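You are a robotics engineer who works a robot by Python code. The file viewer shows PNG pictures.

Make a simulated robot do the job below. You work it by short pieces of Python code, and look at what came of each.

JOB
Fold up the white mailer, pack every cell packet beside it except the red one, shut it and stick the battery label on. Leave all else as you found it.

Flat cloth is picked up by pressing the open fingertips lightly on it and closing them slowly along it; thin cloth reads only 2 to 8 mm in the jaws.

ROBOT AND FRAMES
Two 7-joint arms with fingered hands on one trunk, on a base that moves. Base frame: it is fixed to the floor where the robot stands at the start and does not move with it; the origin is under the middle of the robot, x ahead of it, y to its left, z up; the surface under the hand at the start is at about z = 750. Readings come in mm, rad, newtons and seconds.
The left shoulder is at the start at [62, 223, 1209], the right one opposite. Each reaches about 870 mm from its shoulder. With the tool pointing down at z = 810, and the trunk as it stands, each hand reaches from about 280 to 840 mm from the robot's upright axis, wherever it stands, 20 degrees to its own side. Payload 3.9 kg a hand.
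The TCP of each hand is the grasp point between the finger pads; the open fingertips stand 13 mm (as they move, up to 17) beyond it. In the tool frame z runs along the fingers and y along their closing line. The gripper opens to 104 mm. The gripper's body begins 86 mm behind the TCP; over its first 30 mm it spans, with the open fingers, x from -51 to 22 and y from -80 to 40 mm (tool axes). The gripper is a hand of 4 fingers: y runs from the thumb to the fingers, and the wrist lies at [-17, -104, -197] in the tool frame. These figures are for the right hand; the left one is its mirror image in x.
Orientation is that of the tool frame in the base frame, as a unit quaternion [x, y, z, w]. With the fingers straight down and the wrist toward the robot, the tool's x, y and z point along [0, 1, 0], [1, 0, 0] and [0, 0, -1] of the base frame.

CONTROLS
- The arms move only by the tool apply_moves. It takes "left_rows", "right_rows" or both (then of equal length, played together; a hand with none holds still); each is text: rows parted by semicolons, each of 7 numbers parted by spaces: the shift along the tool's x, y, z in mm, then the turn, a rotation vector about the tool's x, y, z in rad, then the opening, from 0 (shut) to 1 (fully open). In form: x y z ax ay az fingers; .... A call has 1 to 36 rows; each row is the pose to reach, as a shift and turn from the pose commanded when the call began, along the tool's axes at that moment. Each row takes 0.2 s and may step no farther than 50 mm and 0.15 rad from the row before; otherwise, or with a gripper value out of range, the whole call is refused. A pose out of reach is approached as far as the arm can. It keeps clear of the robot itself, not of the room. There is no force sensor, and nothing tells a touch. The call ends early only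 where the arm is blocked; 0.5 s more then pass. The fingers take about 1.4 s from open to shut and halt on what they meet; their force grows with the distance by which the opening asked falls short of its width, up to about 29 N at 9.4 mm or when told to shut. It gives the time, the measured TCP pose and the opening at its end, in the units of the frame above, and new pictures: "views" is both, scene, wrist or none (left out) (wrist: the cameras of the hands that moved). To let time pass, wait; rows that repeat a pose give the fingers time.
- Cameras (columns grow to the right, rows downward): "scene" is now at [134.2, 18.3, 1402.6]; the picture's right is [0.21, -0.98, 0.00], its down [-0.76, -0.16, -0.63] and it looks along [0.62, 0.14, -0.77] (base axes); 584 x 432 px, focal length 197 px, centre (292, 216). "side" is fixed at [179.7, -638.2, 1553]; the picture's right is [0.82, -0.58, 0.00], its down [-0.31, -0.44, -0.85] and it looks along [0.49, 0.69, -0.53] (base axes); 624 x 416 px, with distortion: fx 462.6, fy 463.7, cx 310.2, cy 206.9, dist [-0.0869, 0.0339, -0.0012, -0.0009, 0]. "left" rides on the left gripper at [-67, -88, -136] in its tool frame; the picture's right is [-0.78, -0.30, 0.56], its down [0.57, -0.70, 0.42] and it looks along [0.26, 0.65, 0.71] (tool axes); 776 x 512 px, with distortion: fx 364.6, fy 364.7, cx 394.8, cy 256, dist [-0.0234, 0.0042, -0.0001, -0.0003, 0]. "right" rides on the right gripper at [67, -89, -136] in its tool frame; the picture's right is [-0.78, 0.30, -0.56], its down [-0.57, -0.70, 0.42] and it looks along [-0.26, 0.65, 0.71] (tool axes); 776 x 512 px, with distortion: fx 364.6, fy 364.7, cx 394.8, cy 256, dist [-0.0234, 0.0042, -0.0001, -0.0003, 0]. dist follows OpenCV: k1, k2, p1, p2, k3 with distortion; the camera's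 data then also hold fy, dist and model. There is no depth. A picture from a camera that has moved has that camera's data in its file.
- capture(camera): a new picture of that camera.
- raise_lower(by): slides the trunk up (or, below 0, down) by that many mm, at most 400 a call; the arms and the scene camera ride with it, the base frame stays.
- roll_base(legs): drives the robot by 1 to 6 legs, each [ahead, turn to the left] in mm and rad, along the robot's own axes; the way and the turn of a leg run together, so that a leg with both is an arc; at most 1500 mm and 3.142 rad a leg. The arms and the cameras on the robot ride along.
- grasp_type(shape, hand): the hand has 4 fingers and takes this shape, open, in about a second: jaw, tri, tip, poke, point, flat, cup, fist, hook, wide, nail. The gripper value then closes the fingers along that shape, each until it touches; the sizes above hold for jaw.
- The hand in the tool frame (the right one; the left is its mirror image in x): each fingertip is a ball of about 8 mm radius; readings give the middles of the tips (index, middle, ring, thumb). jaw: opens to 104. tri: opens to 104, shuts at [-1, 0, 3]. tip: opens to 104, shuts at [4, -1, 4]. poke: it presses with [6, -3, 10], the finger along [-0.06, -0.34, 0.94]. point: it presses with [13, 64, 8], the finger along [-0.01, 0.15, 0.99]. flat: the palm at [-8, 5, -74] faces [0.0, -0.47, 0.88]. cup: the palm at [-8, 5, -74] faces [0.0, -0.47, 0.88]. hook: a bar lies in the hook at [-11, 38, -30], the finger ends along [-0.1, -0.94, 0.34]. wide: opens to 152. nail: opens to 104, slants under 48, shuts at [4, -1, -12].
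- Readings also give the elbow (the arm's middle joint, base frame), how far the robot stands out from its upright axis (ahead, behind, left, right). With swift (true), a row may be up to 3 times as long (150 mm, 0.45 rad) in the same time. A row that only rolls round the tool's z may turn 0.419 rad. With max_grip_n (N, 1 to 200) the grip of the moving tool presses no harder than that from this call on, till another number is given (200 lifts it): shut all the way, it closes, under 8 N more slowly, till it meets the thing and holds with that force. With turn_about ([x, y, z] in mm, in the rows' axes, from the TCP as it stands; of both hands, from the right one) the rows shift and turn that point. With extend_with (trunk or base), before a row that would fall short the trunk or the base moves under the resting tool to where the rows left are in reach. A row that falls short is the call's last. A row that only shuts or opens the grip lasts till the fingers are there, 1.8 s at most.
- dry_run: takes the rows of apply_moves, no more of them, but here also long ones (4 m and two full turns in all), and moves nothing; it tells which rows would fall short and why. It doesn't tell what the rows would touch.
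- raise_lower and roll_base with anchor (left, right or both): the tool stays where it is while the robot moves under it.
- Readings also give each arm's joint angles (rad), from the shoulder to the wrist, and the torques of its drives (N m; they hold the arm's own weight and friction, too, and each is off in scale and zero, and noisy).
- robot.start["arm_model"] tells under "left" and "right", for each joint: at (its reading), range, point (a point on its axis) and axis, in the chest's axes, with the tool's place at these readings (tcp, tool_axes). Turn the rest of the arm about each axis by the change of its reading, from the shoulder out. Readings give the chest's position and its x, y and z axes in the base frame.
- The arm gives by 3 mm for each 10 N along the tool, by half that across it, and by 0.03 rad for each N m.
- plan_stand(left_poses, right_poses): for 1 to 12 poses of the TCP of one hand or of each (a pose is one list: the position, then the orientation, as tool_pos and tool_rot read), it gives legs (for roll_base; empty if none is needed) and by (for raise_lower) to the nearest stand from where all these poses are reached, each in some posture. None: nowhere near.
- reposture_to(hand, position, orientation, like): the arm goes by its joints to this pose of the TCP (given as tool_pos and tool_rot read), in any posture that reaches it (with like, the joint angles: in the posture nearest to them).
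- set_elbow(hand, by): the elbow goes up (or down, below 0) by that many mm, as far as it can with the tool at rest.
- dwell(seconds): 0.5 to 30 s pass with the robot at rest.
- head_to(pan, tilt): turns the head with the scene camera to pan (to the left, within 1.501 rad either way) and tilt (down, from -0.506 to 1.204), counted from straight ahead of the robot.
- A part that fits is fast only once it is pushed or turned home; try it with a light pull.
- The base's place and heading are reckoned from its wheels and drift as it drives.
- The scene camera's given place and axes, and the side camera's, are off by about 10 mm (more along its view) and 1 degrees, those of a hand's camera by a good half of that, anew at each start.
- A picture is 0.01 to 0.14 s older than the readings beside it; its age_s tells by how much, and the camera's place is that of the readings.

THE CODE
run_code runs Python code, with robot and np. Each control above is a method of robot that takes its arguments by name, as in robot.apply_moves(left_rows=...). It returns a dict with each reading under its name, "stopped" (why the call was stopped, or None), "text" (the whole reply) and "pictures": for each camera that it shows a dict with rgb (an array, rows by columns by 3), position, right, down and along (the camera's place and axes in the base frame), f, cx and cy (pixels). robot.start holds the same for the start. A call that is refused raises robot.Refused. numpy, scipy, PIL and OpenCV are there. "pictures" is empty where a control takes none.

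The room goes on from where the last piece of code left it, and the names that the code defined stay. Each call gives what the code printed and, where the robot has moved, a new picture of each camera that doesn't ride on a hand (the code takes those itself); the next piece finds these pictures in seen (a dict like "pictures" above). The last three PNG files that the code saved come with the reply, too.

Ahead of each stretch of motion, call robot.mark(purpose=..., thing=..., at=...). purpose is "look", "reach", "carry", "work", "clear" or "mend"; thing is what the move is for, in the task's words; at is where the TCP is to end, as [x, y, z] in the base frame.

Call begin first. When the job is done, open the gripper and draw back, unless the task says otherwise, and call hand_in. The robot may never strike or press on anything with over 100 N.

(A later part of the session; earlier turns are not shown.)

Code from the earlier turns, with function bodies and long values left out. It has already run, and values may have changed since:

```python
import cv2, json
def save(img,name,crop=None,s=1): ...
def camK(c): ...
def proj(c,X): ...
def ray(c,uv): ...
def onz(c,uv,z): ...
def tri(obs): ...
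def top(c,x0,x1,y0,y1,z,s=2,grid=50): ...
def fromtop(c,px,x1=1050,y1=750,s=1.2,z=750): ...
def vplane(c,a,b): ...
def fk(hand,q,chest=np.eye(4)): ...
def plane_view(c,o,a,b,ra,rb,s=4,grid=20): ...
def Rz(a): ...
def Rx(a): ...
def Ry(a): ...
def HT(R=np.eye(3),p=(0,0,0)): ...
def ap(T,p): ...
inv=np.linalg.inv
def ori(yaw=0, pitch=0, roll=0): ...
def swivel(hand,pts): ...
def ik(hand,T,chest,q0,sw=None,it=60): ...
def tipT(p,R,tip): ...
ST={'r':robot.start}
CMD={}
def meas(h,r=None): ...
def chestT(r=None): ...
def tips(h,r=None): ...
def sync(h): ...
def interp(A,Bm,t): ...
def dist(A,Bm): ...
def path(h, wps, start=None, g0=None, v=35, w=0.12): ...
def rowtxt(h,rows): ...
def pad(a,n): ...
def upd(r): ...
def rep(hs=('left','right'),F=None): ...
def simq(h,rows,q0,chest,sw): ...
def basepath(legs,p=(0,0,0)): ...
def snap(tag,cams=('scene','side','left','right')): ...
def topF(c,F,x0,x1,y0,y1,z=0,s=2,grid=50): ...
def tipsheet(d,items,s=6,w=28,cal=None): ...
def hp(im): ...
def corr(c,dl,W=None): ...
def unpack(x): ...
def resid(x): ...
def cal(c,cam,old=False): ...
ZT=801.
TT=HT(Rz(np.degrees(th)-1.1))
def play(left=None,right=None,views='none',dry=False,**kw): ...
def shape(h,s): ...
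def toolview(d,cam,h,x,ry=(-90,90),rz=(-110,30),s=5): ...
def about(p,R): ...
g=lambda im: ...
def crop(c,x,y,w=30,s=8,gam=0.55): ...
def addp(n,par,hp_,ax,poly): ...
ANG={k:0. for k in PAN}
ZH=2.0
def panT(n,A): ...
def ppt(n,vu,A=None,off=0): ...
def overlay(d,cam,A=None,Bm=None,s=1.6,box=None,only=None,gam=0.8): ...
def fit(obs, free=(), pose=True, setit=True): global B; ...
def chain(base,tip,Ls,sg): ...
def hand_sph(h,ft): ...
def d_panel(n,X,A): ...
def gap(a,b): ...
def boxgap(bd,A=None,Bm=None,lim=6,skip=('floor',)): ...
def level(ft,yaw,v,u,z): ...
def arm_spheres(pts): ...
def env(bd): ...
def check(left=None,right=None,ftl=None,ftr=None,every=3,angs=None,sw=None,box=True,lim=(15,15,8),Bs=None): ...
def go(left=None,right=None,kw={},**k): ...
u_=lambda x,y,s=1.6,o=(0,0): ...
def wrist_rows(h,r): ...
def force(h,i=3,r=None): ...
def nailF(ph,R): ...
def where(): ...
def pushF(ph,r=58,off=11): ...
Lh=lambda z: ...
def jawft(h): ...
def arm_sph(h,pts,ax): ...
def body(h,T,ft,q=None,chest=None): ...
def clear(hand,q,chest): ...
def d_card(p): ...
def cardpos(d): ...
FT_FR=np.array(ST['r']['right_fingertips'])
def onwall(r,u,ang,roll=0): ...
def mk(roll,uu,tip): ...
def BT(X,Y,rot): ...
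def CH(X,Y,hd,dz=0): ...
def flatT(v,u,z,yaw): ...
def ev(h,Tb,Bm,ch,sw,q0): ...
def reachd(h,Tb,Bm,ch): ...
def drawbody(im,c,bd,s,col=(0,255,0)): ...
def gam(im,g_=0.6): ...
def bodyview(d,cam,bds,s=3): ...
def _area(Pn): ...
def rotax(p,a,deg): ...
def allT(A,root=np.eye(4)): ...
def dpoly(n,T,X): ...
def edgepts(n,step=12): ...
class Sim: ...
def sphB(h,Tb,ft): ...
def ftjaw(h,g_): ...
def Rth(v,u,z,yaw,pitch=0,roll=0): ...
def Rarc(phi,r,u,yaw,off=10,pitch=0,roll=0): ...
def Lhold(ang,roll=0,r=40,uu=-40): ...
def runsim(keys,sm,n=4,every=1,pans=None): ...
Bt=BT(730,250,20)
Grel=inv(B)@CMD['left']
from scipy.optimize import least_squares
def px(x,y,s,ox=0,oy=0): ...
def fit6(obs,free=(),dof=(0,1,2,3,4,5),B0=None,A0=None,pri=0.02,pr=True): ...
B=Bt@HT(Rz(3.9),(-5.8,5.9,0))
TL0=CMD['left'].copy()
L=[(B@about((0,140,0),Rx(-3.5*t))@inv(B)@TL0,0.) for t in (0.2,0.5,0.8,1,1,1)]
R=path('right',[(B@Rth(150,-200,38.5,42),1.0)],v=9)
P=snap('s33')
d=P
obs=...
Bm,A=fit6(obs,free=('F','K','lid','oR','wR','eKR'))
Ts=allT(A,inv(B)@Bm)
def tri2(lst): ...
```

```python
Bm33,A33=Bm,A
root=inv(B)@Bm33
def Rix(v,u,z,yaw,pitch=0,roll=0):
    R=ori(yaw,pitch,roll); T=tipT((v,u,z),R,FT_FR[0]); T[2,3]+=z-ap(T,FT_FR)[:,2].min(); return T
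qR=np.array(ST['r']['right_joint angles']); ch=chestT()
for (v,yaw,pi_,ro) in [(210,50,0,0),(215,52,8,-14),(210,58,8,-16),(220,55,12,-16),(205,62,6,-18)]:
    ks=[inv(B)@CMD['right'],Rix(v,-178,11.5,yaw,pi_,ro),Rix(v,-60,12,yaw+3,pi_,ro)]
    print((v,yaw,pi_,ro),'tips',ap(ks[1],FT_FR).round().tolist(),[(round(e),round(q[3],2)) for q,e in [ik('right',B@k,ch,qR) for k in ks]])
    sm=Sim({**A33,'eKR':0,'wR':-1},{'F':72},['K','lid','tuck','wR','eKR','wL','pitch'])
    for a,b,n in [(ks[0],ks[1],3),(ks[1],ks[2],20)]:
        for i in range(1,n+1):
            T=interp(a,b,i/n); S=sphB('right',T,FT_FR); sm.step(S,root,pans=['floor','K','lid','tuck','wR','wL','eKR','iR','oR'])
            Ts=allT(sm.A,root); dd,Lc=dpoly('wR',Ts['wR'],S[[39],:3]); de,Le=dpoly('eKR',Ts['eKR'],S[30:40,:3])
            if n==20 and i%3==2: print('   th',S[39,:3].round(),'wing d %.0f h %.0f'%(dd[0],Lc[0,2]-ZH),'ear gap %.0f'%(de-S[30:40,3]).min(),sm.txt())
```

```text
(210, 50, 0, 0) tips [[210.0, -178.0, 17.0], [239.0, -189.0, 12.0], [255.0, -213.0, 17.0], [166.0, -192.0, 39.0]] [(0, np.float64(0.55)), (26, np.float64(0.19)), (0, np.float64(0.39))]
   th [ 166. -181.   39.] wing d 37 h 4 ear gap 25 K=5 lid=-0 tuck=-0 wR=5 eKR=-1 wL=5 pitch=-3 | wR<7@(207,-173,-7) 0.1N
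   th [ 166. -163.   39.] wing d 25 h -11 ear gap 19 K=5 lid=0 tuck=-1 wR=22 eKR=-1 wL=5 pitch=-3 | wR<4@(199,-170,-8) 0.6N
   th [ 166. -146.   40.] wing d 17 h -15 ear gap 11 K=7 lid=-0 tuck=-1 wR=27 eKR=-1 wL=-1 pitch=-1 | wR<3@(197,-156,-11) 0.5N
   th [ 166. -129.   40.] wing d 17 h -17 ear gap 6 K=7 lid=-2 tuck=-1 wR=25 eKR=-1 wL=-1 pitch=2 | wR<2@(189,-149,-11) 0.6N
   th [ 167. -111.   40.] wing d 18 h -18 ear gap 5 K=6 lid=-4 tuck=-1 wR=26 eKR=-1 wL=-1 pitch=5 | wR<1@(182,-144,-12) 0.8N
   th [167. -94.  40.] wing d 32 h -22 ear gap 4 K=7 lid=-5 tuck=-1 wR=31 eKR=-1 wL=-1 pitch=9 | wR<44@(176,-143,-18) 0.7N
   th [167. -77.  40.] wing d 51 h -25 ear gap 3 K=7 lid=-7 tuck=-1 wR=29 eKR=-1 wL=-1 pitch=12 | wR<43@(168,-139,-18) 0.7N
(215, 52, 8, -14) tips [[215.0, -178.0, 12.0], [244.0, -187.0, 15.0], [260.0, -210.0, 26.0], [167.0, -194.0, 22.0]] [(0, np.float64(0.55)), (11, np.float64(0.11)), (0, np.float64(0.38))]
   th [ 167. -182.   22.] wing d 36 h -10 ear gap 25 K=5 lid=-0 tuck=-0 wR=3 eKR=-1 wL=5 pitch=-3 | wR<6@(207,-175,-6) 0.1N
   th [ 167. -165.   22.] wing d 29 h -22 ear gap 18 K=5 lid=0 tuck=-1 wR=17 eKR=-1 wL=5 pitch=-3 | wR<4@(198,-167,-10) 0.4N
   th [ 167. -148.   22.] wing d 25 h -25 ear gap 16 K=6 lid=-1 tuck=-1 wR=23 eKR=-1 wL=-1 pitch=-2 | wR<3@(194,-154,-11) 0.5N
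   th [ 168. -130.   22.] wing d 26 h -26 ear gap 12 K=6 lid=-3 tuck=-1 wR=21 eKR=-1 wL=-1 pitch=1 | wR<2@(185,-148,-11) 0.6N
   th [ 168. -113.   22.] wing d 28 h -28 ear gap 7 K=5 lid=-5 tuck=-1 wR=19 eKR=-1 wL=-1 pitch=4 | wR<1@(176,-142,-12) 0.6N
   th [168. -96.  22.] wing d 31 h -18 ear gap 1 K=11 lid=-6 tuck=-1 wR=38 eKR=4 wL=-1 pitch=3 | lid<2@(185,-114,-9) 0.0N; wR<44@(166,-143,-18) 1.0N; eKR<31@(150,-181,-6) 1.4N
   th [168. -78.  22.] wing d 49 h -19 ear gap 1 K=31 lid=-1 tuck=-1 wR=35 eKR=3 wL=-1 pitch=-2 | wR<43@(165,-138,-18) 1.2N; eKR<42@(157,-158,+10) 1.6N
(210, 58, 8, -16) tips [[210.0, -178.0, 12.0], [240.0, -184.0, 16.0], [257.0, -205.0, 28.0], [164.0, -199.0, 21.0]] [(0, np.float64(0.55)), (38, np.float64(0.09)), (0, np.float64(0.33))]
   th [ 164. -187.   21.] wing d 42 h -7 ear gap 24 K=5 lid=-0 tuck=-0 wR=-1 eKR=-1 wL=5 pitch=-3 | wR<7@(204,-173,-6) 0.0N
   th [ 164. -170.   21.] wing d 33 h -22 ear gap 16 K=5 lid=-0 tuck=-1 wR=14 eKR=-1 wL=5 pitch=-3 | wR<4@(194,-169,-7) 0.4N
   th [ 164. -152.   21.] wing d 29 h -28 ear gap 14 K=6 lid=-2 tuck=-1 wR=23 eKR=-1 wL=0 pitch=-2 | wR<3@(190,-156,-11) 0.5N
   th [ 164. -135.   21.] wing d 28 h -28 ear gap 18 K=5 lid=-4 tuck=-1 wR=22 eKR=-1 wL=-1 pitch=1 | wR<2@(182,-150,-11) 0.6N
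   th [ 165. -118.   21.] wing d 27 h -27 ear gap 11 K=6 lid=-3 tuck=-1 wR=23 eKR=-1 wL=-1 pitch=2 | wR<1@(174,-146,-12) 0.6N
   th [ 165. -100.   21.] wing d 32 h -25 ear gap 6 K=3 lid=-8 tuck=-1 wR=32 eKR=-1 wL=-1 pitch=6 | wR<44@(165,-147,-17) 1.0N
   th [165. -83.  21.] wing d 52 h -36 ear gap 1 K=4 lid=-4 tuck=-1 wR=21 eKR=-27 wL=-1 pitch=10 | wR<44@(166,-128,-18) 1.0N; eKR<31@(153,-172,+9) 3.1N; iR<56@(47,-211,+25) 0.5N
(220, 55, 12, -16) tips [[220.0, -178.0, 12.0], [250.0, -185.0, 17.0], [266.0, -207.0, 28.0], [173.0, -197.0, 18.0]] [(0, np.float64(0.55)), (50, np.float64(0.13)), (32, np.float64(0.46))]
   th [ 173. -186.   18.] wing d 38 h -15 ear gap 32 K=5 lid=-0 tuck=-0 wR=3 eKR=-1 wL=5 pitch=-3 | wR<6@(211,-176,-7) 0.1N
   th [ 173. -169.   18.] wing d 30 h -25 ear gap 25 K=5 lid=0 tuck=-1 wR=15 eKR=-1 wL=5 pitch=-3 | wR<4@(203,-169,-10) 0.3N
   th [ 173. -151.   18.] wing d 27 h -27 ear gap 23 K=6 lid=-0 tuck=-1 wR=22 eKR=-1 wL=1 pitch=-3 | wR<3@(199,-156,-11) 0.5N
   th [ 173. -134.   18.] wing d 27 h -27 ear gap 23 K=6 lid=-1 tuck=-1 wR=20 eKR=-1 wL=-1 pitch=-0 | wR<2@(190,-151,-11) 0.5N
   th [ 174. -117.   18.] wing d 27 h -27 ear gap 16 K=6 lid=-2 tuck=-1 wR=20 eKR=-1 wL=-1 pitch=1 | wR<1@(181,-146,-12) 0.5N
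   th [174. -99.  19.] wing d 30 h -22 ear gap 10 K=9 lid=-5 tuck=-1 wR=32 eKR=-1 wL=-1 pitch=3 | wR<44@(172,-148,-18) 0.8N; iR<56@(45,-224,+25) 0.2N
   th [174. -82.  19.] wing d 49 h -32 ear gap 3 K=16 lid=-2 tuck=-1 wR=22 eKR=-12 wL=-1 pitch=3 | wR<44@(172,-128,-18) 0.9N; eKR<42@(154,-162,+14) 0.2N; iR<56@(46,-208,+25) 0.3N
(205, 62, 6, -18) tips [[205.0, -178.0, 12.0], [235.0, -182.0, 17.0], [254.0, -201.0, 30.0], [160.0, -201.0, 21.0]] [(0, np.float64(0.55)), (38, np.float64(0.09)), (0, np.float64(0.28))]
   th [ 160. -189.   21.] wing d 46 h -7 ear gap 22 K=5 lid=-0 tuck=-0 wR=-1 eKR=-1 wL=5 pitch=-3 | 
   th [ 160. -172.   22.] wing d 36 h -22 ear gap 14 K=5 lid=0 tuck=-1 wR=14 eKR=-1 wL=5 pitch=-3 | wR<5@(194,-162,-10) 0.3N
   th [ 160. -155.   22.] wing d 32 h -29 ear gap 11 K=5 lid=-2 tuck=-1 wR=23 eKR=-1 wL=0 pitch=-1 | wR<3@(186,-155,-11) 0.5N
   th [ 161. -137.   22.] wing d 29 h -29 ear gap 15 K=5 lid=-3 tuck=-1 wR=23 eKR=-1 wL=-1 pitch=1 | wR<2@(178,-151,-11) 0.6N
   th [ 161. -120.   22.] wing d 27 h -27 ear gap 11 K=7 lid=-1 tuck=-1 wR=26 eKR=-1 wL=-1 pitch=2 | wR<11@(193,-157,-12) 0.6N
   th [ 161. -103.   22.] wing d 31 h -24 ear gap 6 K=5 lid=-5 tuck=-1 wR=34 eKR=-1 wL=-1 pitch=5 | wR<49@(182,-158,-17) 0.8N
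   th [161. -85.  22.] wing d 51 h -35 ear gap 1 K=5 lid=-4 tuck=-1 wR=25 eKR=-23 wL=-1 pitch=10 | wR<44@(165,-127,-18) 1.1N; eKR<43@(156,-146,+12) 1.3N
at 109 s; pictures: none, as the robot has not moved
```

```python
B2=B@HT(np.eye(3),(-5,-15,0))
TLflat=Bt@Grel
def Lpose(dang,t=1.):   # t: 0 as now (tipped), 1 set down at B2
    T=B2@about((-75.5,0,ZH),Ry(dang))@inv(B)@TLflat
    return interp(TLtip,T,t)
TLtip=CMD['left'].copy()
print(inv(B2)@Lpose(27))
def R2(*a,**k): return B2@Rth(*a,**k)
def R2a(*a,**k): return B2@Rarc(*a,**k)
keys=[(CMD['right'],0.,0),(B@Rth(163,-160,38.5,47),0.,3),(R2(172,-112,41,50),0.45,3),(R2(176,-80,52,53),0.85,3),(R2a(40,118,-78,59),1.,3),(R2a(62,118,-78,67),1.,3),(R2a(85,108,-78,75),1.,3)]
L=[];R=[];TS=[]
for a,b in zip(keys[:-1],keys[1:]):
    for i in range(1,b[2]+1):
        t=i/b[2]; tt=a[1]+(b[1]-a[1])*t; R.append((interp(a[0],b[0],t),1.)); L.append((Lpose(27,tt),0.)); TS.append(tt)
sm=Sim({**A33,'eKR':0,'wR':-1},{'F':72},['K','lid','tuck','wR','eKR','wL','pitch','oR'])
prev=(CMD['right'],0.)
for (TR,_),tt in zip(R,TS):
    for t in (.33,.66,1):
        T=interp(prev[0],TR,t); t2=prev[1]+(tt-prev[1])*t; root=interp(inv(B2)@Bm33,np.eye(4),t2); sm.A['F']=74+15*t2
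        S=sphB('right',inv(B2)@T,FT_FR); sm.step(S,root,pans=['floor','K','lid','tuck','wR','wL','eKR','iR','oR'])
    prev=(TR,tt); Ts=allT(sm.A,root); de,Le=dpoly('eKR',Ts['eKR'],S[30:58,:3]); j=np.argmin(de-S[30:58,3])
    print('th',S[39,:3].round(),'ear gap %.0f h %.0f'%((de-S[30:58,3])[j],Le[j,2]),sm.txt())
print(check(L,R,ftr=FT_FR,ftl=np.array(ST['r']['left_fingertips']),box=False)); print(play(L,R,dry=True)['text'][:200])
```

```text
[[  0.1   1.   -0.2 -68.2]
 [  1.   -0.1  -0.  -40.2]
 [ -0.   -0.2  -1.   36.7]
 [  0.    0.    0.    1. ]]
th [ 159. -172.   39.] ear gap 17 h 12 K=5 lid=-0 tuck=-0 wR=-1 eKR=-1 wL=5 pitch=-3 oR=-6 | 
th [ 164. -158.   39.] ear gap 15 h 9 K=5 lid=-0 tuck=-0 wR=6 eKR=-1 wL=5 pitch=-3 oR=-6 | wR<6@(198,-172,-4) 0.3N
th [ 168. -145.   39.] ear gap 14 h 10 K=5 lid=0 tuck=-1 wR=21 eKR=-1 wL=5 pitch=-3 oR=-6 | wR<4@(196,-169,-8) 0.6N
th [ 169. -134.   39.] ear gap 12 h 14 K=6 lid=-1 tuck=-1 wR=37 eKR=-1 wL=2 pitch=-2 oR=-6 | wR<3@(195,-162,-11) 0.6N
th [ 171. -123.   40.] ear gap 8 h 9 K=8 lid=-0 tuck=-1 wR=36 eKR=-1 wL=-1 pitch=0 oR=-6 | wR<2@(192,-158,-11) 0.7N
th [ 172. -112.   41.] ear gap 6 h 6 K=10 lid=-0 tuck=-1 wR=38 eKR=-1 wL=-1 pitch=2 oR=-6 | wR<1@(189,-155,-12) 0.7N
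th [ 173. -101.   45.] ear gap 6 h 2 K=11 lid=-1 tuck=-1 wR=46 eKR=-1 wL=-1 pitch=6 oR=-6 | lid<39@(172,-110,-9) 0.1N; wR<44@(187,-161,-18) 0.9N
th [175. -91.  48.] ear gap 11 h -6 K=17 lid=5 tuck=-1 wR=44 eKR=-1 wL=-1 pitch=7 oR=-6 | wR<44@(196,-140,-18) 0.9N
th [176. -80.  52.] ear gap 17 h -14 K=22 lid=8 tuck=-1 wR=44 eKR=-1 wL=-1 pitch=8 oR=-3 | wR<43@(199,-138,-18) 0.9N
th [175. -79.  58.] ear gap 20 h -9 K=26 lid=13 tuck=-1 wR=43 eKR=-1 wL=-1 pitch=7 oR=-2 | wR<43@(207,-135,-18) 0.9N
th [174. -79.  64.] ear gap 31 h 1 K=36 lid=21 tuck=-1 wR=41 eKR=-1 wL=-0 pitch=-0 oR=-1 | wR<42@(229,-151,-18) 0.8N
th [172. -78.  70.] ear gap 36 h 0 K=37 lid=22 tuck=-1 wR=39 eKR=-1 wL=-0 pitch=-0 oR=-0 | wR<42@(236,-148,-18) 0.7N
th [161. -78.  81.] ear gap 35 h 6 K=41 lid=24 tuck=-1 wR=36 eKR=-1 wL=-0 pitch=-0 oR=-0 | wR<42@(241,-147,-18) 0.7N
th [151. -78.  91.] ear gap 37 h 9 K=47 lid=24 tuck=-0 wR=33 eKR=-1 wL=-0 pitch=-0 oR=-0 | lid<35@(191,-112,-11) 0.1N; wR<42@(245,-147,-18) 0.6N
th [140. -78. 101.] ear gap 39 h 8 K=53 lid=23 tuck=-0 wR=25 eKR=-1 wL=-0 pitch=-0 oR=-0 | lid<35@(194,-112,-11) 0.2N; wR<35@(194,-107,-12) 0.5N
th [125. -78. 104.] ear gap 34 h 4 K=62 lid=19 tuck=-0 wR=17 eKR=-1 wL=-0 pitch=-0 oR=-0 | lid<39@(188,-78,-10) 0.7N; wR<41@(254,-164,-18) 0.1N
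th [110. -78. 106.] ear gap 31 h 2 K=70 lid=19 tuck=-0 wR=14 eKR=-0 wL=-0 pitch=-0 oR=0 | lid<39@(184,-78,-9) 0.8N
th [ 95. -78. 109.] ear gap 30 h 2 K=77 lid=21 tuck=0 wR=14 eKR=-0 wL=0 pitch=-0 oR=0 | lid<39@(183,-78,-9) 0.8N
 2 hh(209, i1, cam) | l e0 sw16 j6 -1.2 j7 2.1 env(125, 34, 54.2)  | r e0 sw75 j6 0.6 j7 1.1 env(111, 115, 2.7) 
 5 hh(172, i0, cam) | l e0 sw16 j6 -1.1 j7 1.8 env(125, 48, 41.3)  | r e0 sw74 j6 0.6 j7 1.2 env(114, 125, 5.2) 
 8 hh(134, palm, cam) | l e0 sw17 j6 -1.2 j7 1.6 env(131, 65, 29.3)  | r e0 sw87 j6 0.6 j7 1.2 env(129, 135, 16.2) 
11 hh(142, palm, cam) | l e0 sw17 j6 -1.2 j7 1.5 env(135, 73, 24.9)  | r e0 sw92 j6 0.6 j7 1.2 env(144, 142, 34.4) 
14 hh(149, palm, tT) | l e0 sw17 j6 -1.2 j7 1.5 env(135, 73, 24.9)  | r e0 sw106 j6 0.6 j7 1.2 env(186, 155, 65.7) 
17 hh(105, palm, tT) | l e0 sw17 j6 -1.2 j7 1.5 env(135, 73, 24.9)  | r e0 sw110 j6 0.6 j7 1.1 env(201, 176, 72.9) 
True
DRY 18 ['every row is in reach']
every row is in reach
left fingertips at the last pose, as now bent (base frame): [[643.0, 299.0, 834.0], [633.0, 315.0, 834.0], [623.0, 332.0, 835.0], [628.0, 298.0, 838.0]]
right fingertips at the l
at 109 s; pictures: scene, side
```

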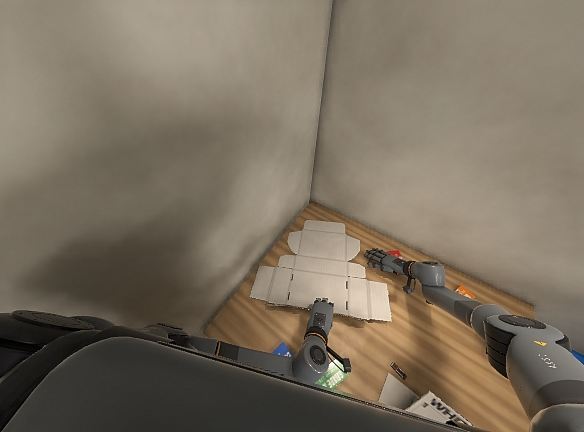

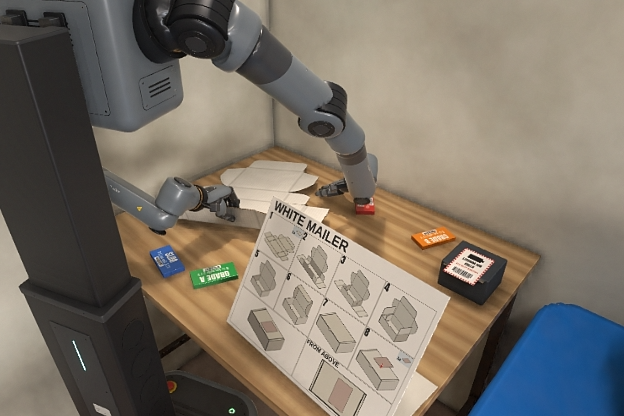

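```python
robot.mark(purpose='work',thing='back wall and lid of the white mailer: slide under and fold up',at=R[-1][0][:3,3].tolist())
play(L[:9],R[:9]); Lrest,Rrest=L[9:],R[9:]; B=B2.copy(); rep()
P=snap('s34'); A={**ANG,'K':22,'lid':8,'wR':44,'F':90}
save(overlay(P,'left',A,s=1.5),'a.png'); save(overlay(P,'right',A,s=1.5),'b.png'); save(overlay(P,'side',A,s=4)[400:1100,600:1700],'c.png')
```

```text
left jaw w 5.8 tcp [-70.8 -38.9  40.1] err [-1.  -2.2 -0.7] 0.005 sw 16 clr 162 71 q [0.169, 0.147, -1.372, 1.4, -0.389, -1.178, 1.574]
   tips [[-60.7, -47.7, 35.8], [-64.5, -28.6, 38.5], [-65.7, -8.7, 39.5], [-75.6, -41.8, 40.4]]
right flat w 95.8 tcp [ 174.8 -156.5    4.8] err [-1.  -6.7 -0.8] 0.010 sw 89 clr 129 424 q [0.77, 0.508, -1.756, 0.485, -0.052, 0.536, 1.21]
   tips [[219.0, -73.4, 24.4], [248.1, -80.3, 23.5], [265.4, -103.4, 29.1], [175.5, -86.6, 51.0]]
at 111 s; pictures: scene, side, a.png, b.png, c.png
```

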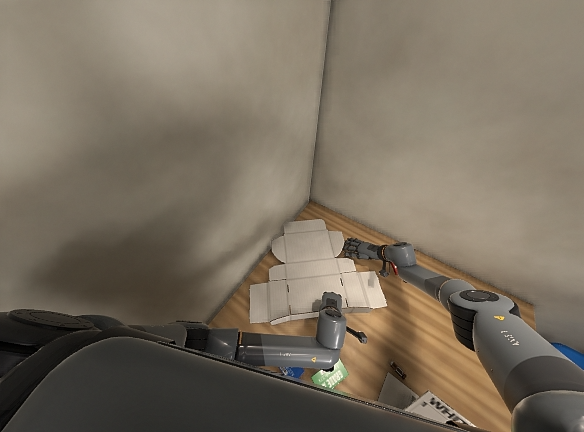

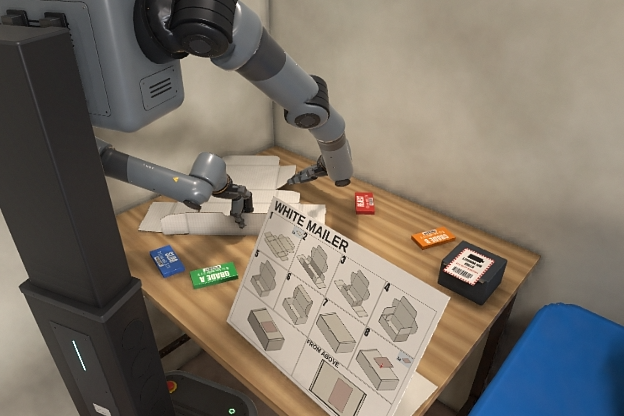

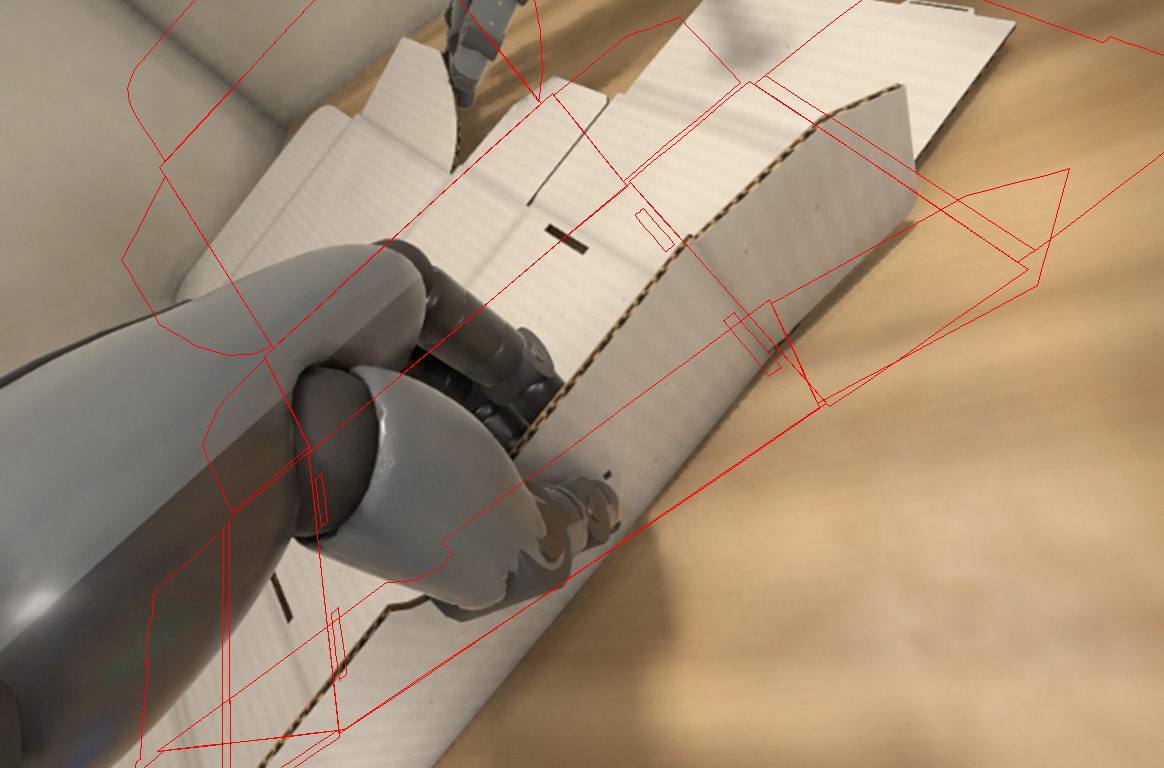

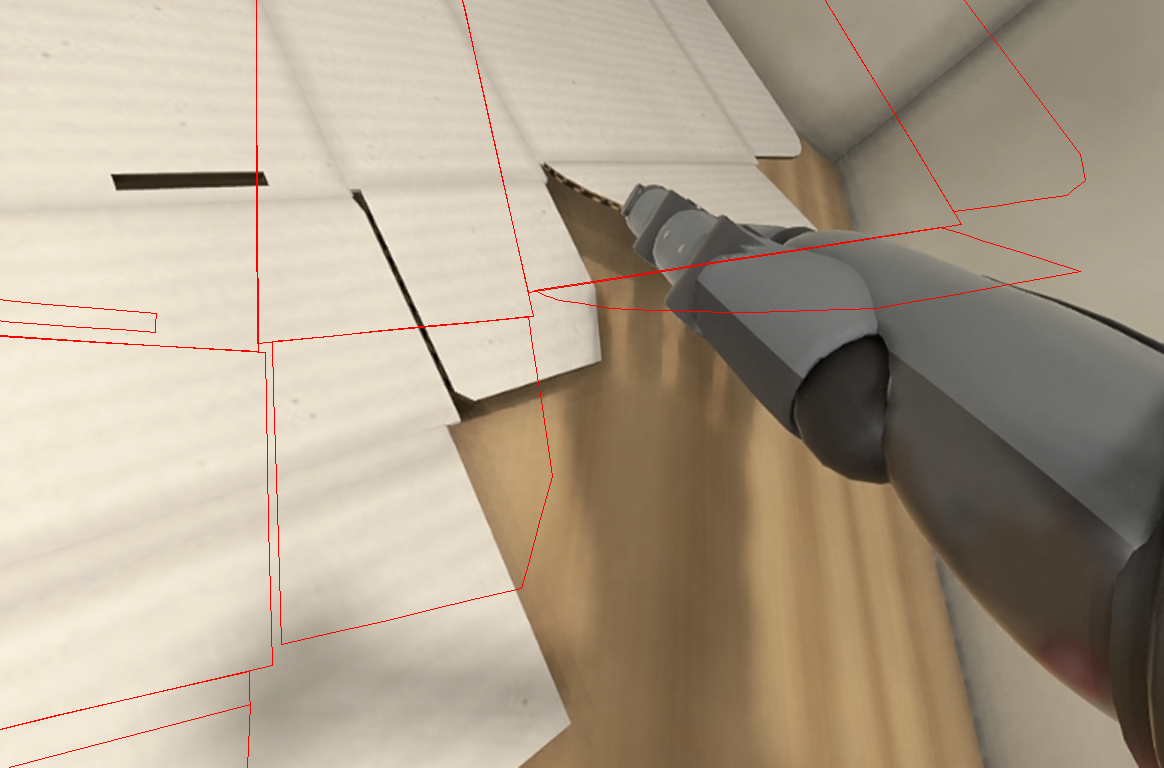

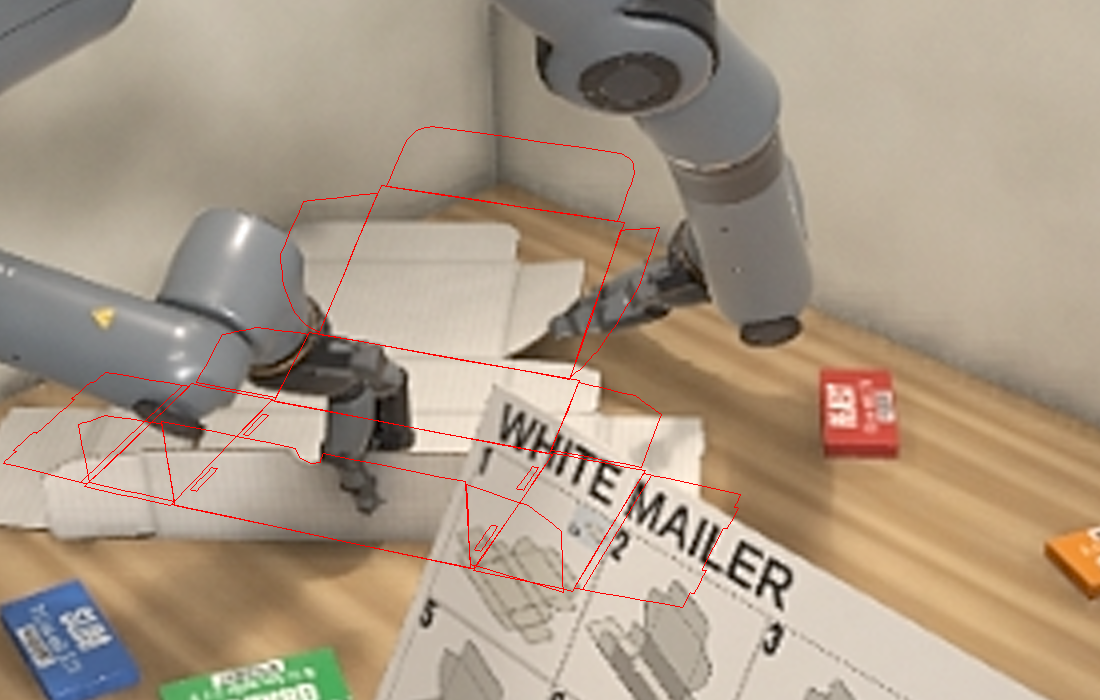

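```python
d=P
obs=[(d,'right','eKR',(129,-186.5),px(601,361,1.5)),(d,'right','iR',(70,-265.5),px(570,722,1.5)),(d,'right','K',(79,-115.5),px(357,190,1.5)),
(d,'right','lid',(148,-107.5),px(543,164,1.5)),(d,'right','lid',(286,-107.5),px(757,160,1.5)),(d,'right','floor',(55,-112),px(266,178,1.5)),(d,'right','floor',(24,-112),px(112,182,1.5)),
(d,'left','wR',(267,-169),px(403,37,1.5)),(d,'left','wR',(213,-169),px(437,51,1.5)),(d,'left','eKR',(129,-186.5),px(553,77,1.5)),(d,'left','iR',(-70,-265.5),px(1016,22,1.5)),
(d,'left','F',(-146.5,-115.5),px(691,235,1.5)),(d,'left','floor',(55,-112),px(548,229,1.5)),(d,'left','floor',(24,-112),px(586,249,1.5)),(d,'left','lid',(286,-107.5),px(361,116,1.5)),
(d,'side','wR',(267,-169),px(583,261,4,600,400)),(d,'side','iR',(70,-265.5),px(700,420,4,600,400)),(d,'side','iL',(70,265.5),px(12,408,4,600,400)),(d,'side','F',(-146.5,115.5),px(145,451,4,600,400))]
Bm,A=fit6(obs,free=('F','K','lid','oR','oL','wR','eKR'))
Bm34,A34=Bm,A
print(inv(TT)@Bm)
Ts=allT(A,inv(TT)@Bm)
for n,vu in [('wR',(267,-169)),('wR',(213,-169)),('eKR',(129,-186.5)),('iR',(70,-265.5)),('floor',(-75.5,-118)),('floor',(-75.5,118)),('floor',(75.5,118)),('floor',(75.5,-118)),('wL',(267,169)),('iL',(70,265.5)),('iL',(-70,265.5)),('tuck',(360,85)),('tuck',(360,-85))]:
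    print(n,vu,ap(Ts[n],np.array([[*vu,ZH]]))[0]-[0,0,ZT])
print(ap(inv(Bm)@meas('right'),FT_FR)); print(ap(inv(Bm)@meas('left'),np.array(ST['r']['left_fingertips'])))
save(overlay(P,'scene',A,Bm,s=5)[900:1900,1000:2300],'a.png'); save(overlay(P,'side',A,Bm,s=4)[400:1100,500:1600],'c.png')
```

```text
pose [-8.1 18.8  6.6 -1.2 -3.6 16.4] {'F': 94.2, 'K': 1.6, 'lid': -0.3, 'oR': -0.2, 'oL': 2.2, 'wR': 16.1, 'eKR': -0.8} res [-0.9 -0.6 -0.4 -1.4  1.6 -1.5 -2.1 -1.  -3.7  0.6 -1.7  1.3  1.3  0.5  0.3 -2.4  2.5 -1.7  1.  -1.1 -0.4 -0.5 -0.  -0.1 -0.2 -2.3  0.2  0.7 -1.1 -2.3  0.7 -0.3  0.4 -0.  -0.2  0.  -1.4 -0.1]
[[  0.8  -0.6  -0.1 709. ]
 [  0.6   0.8  -0.  251.7]
 [  0.1  -0.    1.  807.6]
 [  0.    0.    0.    1. ]]
wR (267, -169) [1018.   295.9   50.5]
wR (213, -169) [977.  261.1  45.9]
eKR (129, -186.5) [927.4 192.4  21.1]
iR (70, -265.5) [933.5  94.1  18.1]
floor (-75.5, -118) [727.5 112.9   6.4]
floor (-75.5, 118) [575.3 293.1   1.4]
floor (75.5, 118) [690.3 390.5  10.9]
floor (75.5, -118) [842.5 210.3  15.8]
wL (267, 169) [802.9 552.8  26.4]
iL (70, 265.5) [590.6 499.4  12.9]
iL (-70, 265.5) [484.  409.1   4.2]
tuck (360, 85) [927.7 548.6  36. ]
tuck (360, -85) [1037.4  418.8   39.6]
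[[ 193.6 -149.9    6.6]
 [ 218.5 -167.2   -0.4]
 [ 228.9 -194.4    4. ]
 [ 148.9 -153.6   31.9]]
[[-67.3 -49.6  32.4]
 [-65.3 -30.3  35.4]
 [-60.8 -11.   36.5]
 [-79.5 -40.   38. ]]
at 111 s; pictures: a.png, c.png
```

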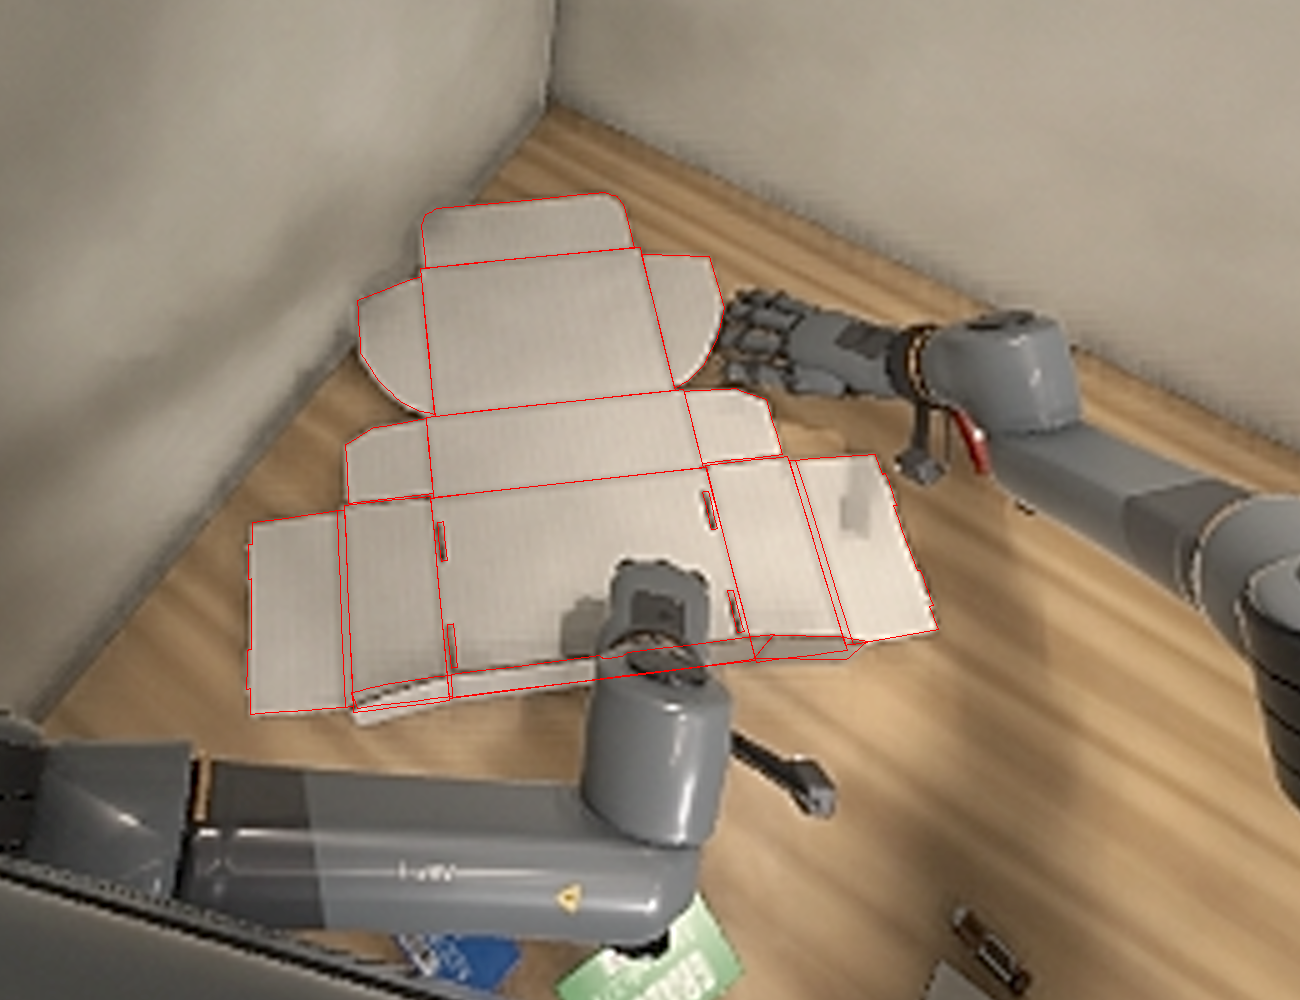

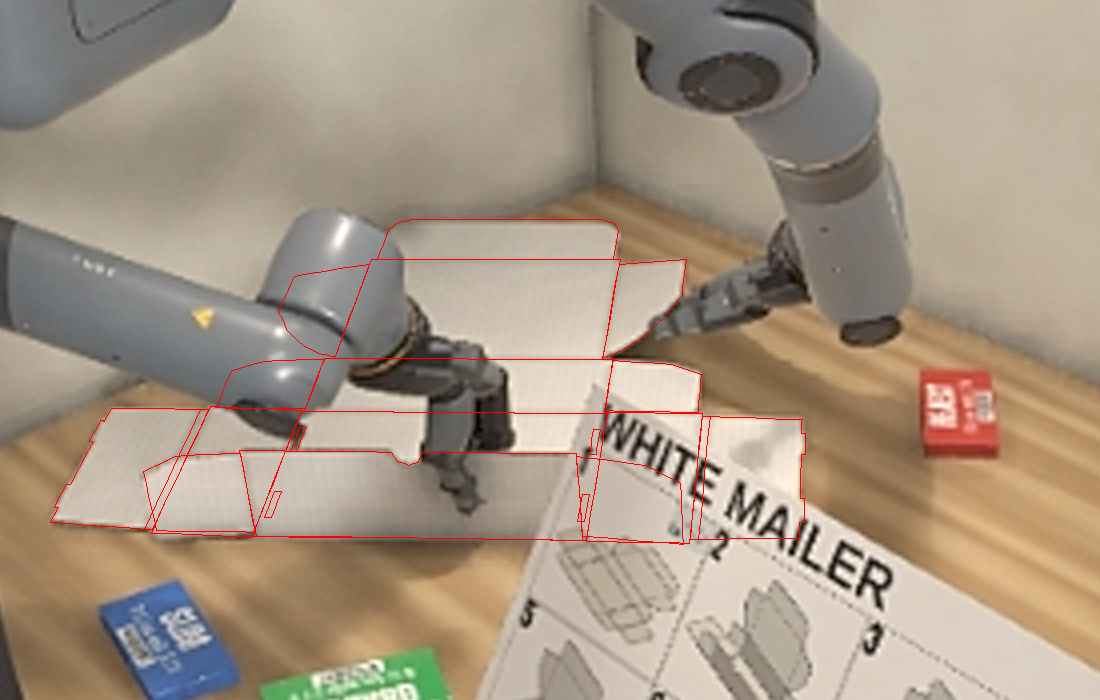

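```python
S0=robot.start['pictures']
def toT(X): return ap(inv(TT),np.atleast_2d(X))
c=cal(S0['side'],'side'); print('leg',toT(onz(c,np.array([px(275,672,1.7)]),0)))
c=S0['scene']; print('legs',toT(onz(c,np.array([px(358,527,1.7),px(602,528,1.7)]),0)))
print('nose',onz(c,np.array([px(422,618,1.7),px(440,593,1.7),px(465,585,1.7),px(545,605,1.7),px(565,630,1.7)]),250), onz(c,np.array([px(422,618,1.7),px(440,593,1.7),px(465,585,1.7),px(545,605,1.7),px(565,630,1.7)]),150))
c=cal(P['side'],'side'); im=gam(P['side']['rgb'],.5); 
for z in (100,200,250): print(z, ap(inv(chestT()),onz(c,np.array([px(460,487,4,240,1000),px(720,572,4,240,1000),px(785,640,4,240,1000)]),z))[:,:2].round().tolist())
# arms after a turn of 17 deg and 70 mm lower
Bn=BT(709,252,40.2); qL=np.array(ST['r']['left_joint angles']); qR=np.array(ST['r']['right_joint angles'])
for hd,dz in [(38,-65),(38,-135),(34,-135)]:
    ch=CH(323,151,hd,dz); s=f'{hd,dz} '
    for T in [CMD['left'],Bn@HT(ori(0,-4,0),(-66,-40,10))]:
        q,e=ik('left',T,ch,qL,16); s+=f' L e{e:.0f} {np.round(clear("left",q,ch))}'
    for T in [CMD['right'],Bn@Rth(170,-70,42,40),Bn@Rth(176,-70,52,50),Bn@Rarc(40,118,-70,58),Bn@Rarc(85,108,-70,74),Bn@Rarc(143,58,-70,80,pitch=-8,roll=-12)]:
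        q,e=ik('right',T,ch,qR,85); s+=f' R e{e:.0f} k{q[3]:.2f} c{clear("right",q,ch)[0]:.0f}'
    print(s)
```

```text
leg [[452.3 490.    0. ]]
legs [[ 473.2  538.1    0. ]
 [ 487.6 -410.2    0. ]]
nose [[ 141.9  230.8  250. ]
 [ 207.3  200.6  250. ]
 [ 241.2  135.9  250. ]
 [ 243.4  -96.7  250. ]
 [ 199.8 -156.4  250. ]] [[ 142.6  249.3  150. ]
 [ 213.6  216.5  150. ]
 [ 250.5  146.1  150. ]
 [ 252.9 -106.7  150. ]
 [ 205.4 -171.6  150. ]]
100 [[297.0, 229.0], [309.0, -46.0], [268.0, -132.0]]
200 [[238.0, 168.0], [249.0, -87.0], [211.0, -168.0]]
250 [[208.0, 138.0], [219.0, -108.0], [182.0, -186.0]]
(38, -65)  L e0 [158. 105.] L e0 [127. 124.] R e0 k0.79 c133 R e0 k0.80 c138 R e0 k0.63 c155 R e0 k0.59 c169 R e0 k0.94 c169 R e0 k1.14 c138
(38, -135)  L e0 [152.  91.] L e0 [120. 124.] R e0 k1.09 c105 R e0 k1.09 c116 R e0 k0.97 c129 R e0 k0.94 c141 R e0 k1.20 c145 R e0 k1.39 c111
(34, -135)  L e0 [154.  82.] L e0 [122. 117.] R e0 k1.04 c105 R e0 k1.04 c114 R e0 k0.91 c127 R e0 k0.87 c139 R e0 k1.15 c144 R e0 k1.35 c111
at 111 s; pictures: none, as the robot has not moved
```

```python
robot.mark(purpose='mend',thing='white mailer: face the turned blank so the right hand reaches under the lid',at=meas('right')[:3,3].tolist())
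r=upd(robot.roll_base(legs=[[0,0.297]],anchor='both')); print(r['stopped'],r['robot x, y, heading']); sync('left'); sync('right')
B=Bn.copy(); rep()
if r['stopped'] is None:
    r=upd(robot.raise_lower(by=-40,anchor='both')); print(r['stopped']); sync('left'); sync('right'); rep()
P=snap('s35')
save(overlay(P,'left',A34,Bm34,s=1.5),'a.png'); save(overlay(P,'right',A34,Bm34,s=1.5),'b.png'); save(overlay(P,'side',A34,Bm34,s=4)[400:1100,500:1600],'c.png')
```

```text
None [289.0, 209.8, 0.852]
left jaw w 5.8 tcp [-77.4 -37.9  40.2] err [-0.2  0.4  0.7] 0.003 sw 15 clr 155 109 q [0.232, -0.047, -1.506, 1.206, -0.346, -1.077, 1.443]
   tips [[-70.3, -49.2, 35.8], [-67.4, -30.1, 37.1], [-64.6, -10.6, 39.7], [-81.3, -37.6, 41.1]]
right flat w 0.1 tcp [ 125.1 -219.2    5.4] err [ 0.7 -0.8  0.8] 0.002 sw 107 clr 177 423 q [0.475, 0.951, -1.44, 0.935, -0.026, 0.363, 1.089]
   tips [[192.6, -150.4, 28.5], [216.9, -166.6, 23.7], [227.1, -193.6, 29.1], [145.5, -152.6, 51.8]]
None
left jaw w 5.9 tcp [-76.7 -39.2  40.1] err [ 0.2 -0.9  0.6] 0.003 sw 14 clr 151 101 q [0.225, -0.014, -1.482, 1.367, -0.326, -1.19, 1.374]
   tips [[-69.6, -50.5, 35.8], [-66.8, -31.3, 37.0], [-64.6, -11.6, 40.5], [-82.3, -38.4, 40.4]]
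right flat w 96.0 tcp [ 126.5 -220.8    5.1] err [ 1.1 -2.5 -0.1] 0.001 sw 111 clr 182 423 q [0.506, 1.096, -1.457, 1.133, -0.066, 0.307, 1.164]
   tips [[194.0, -149.3, 34.0], [218.1, -167.9, 23.5], [228.4, -194.9, 28.9], [148.0, -154.4, 52.3]]
at 116 s; pictures: scene, side, a.png, b.png, c.png
```

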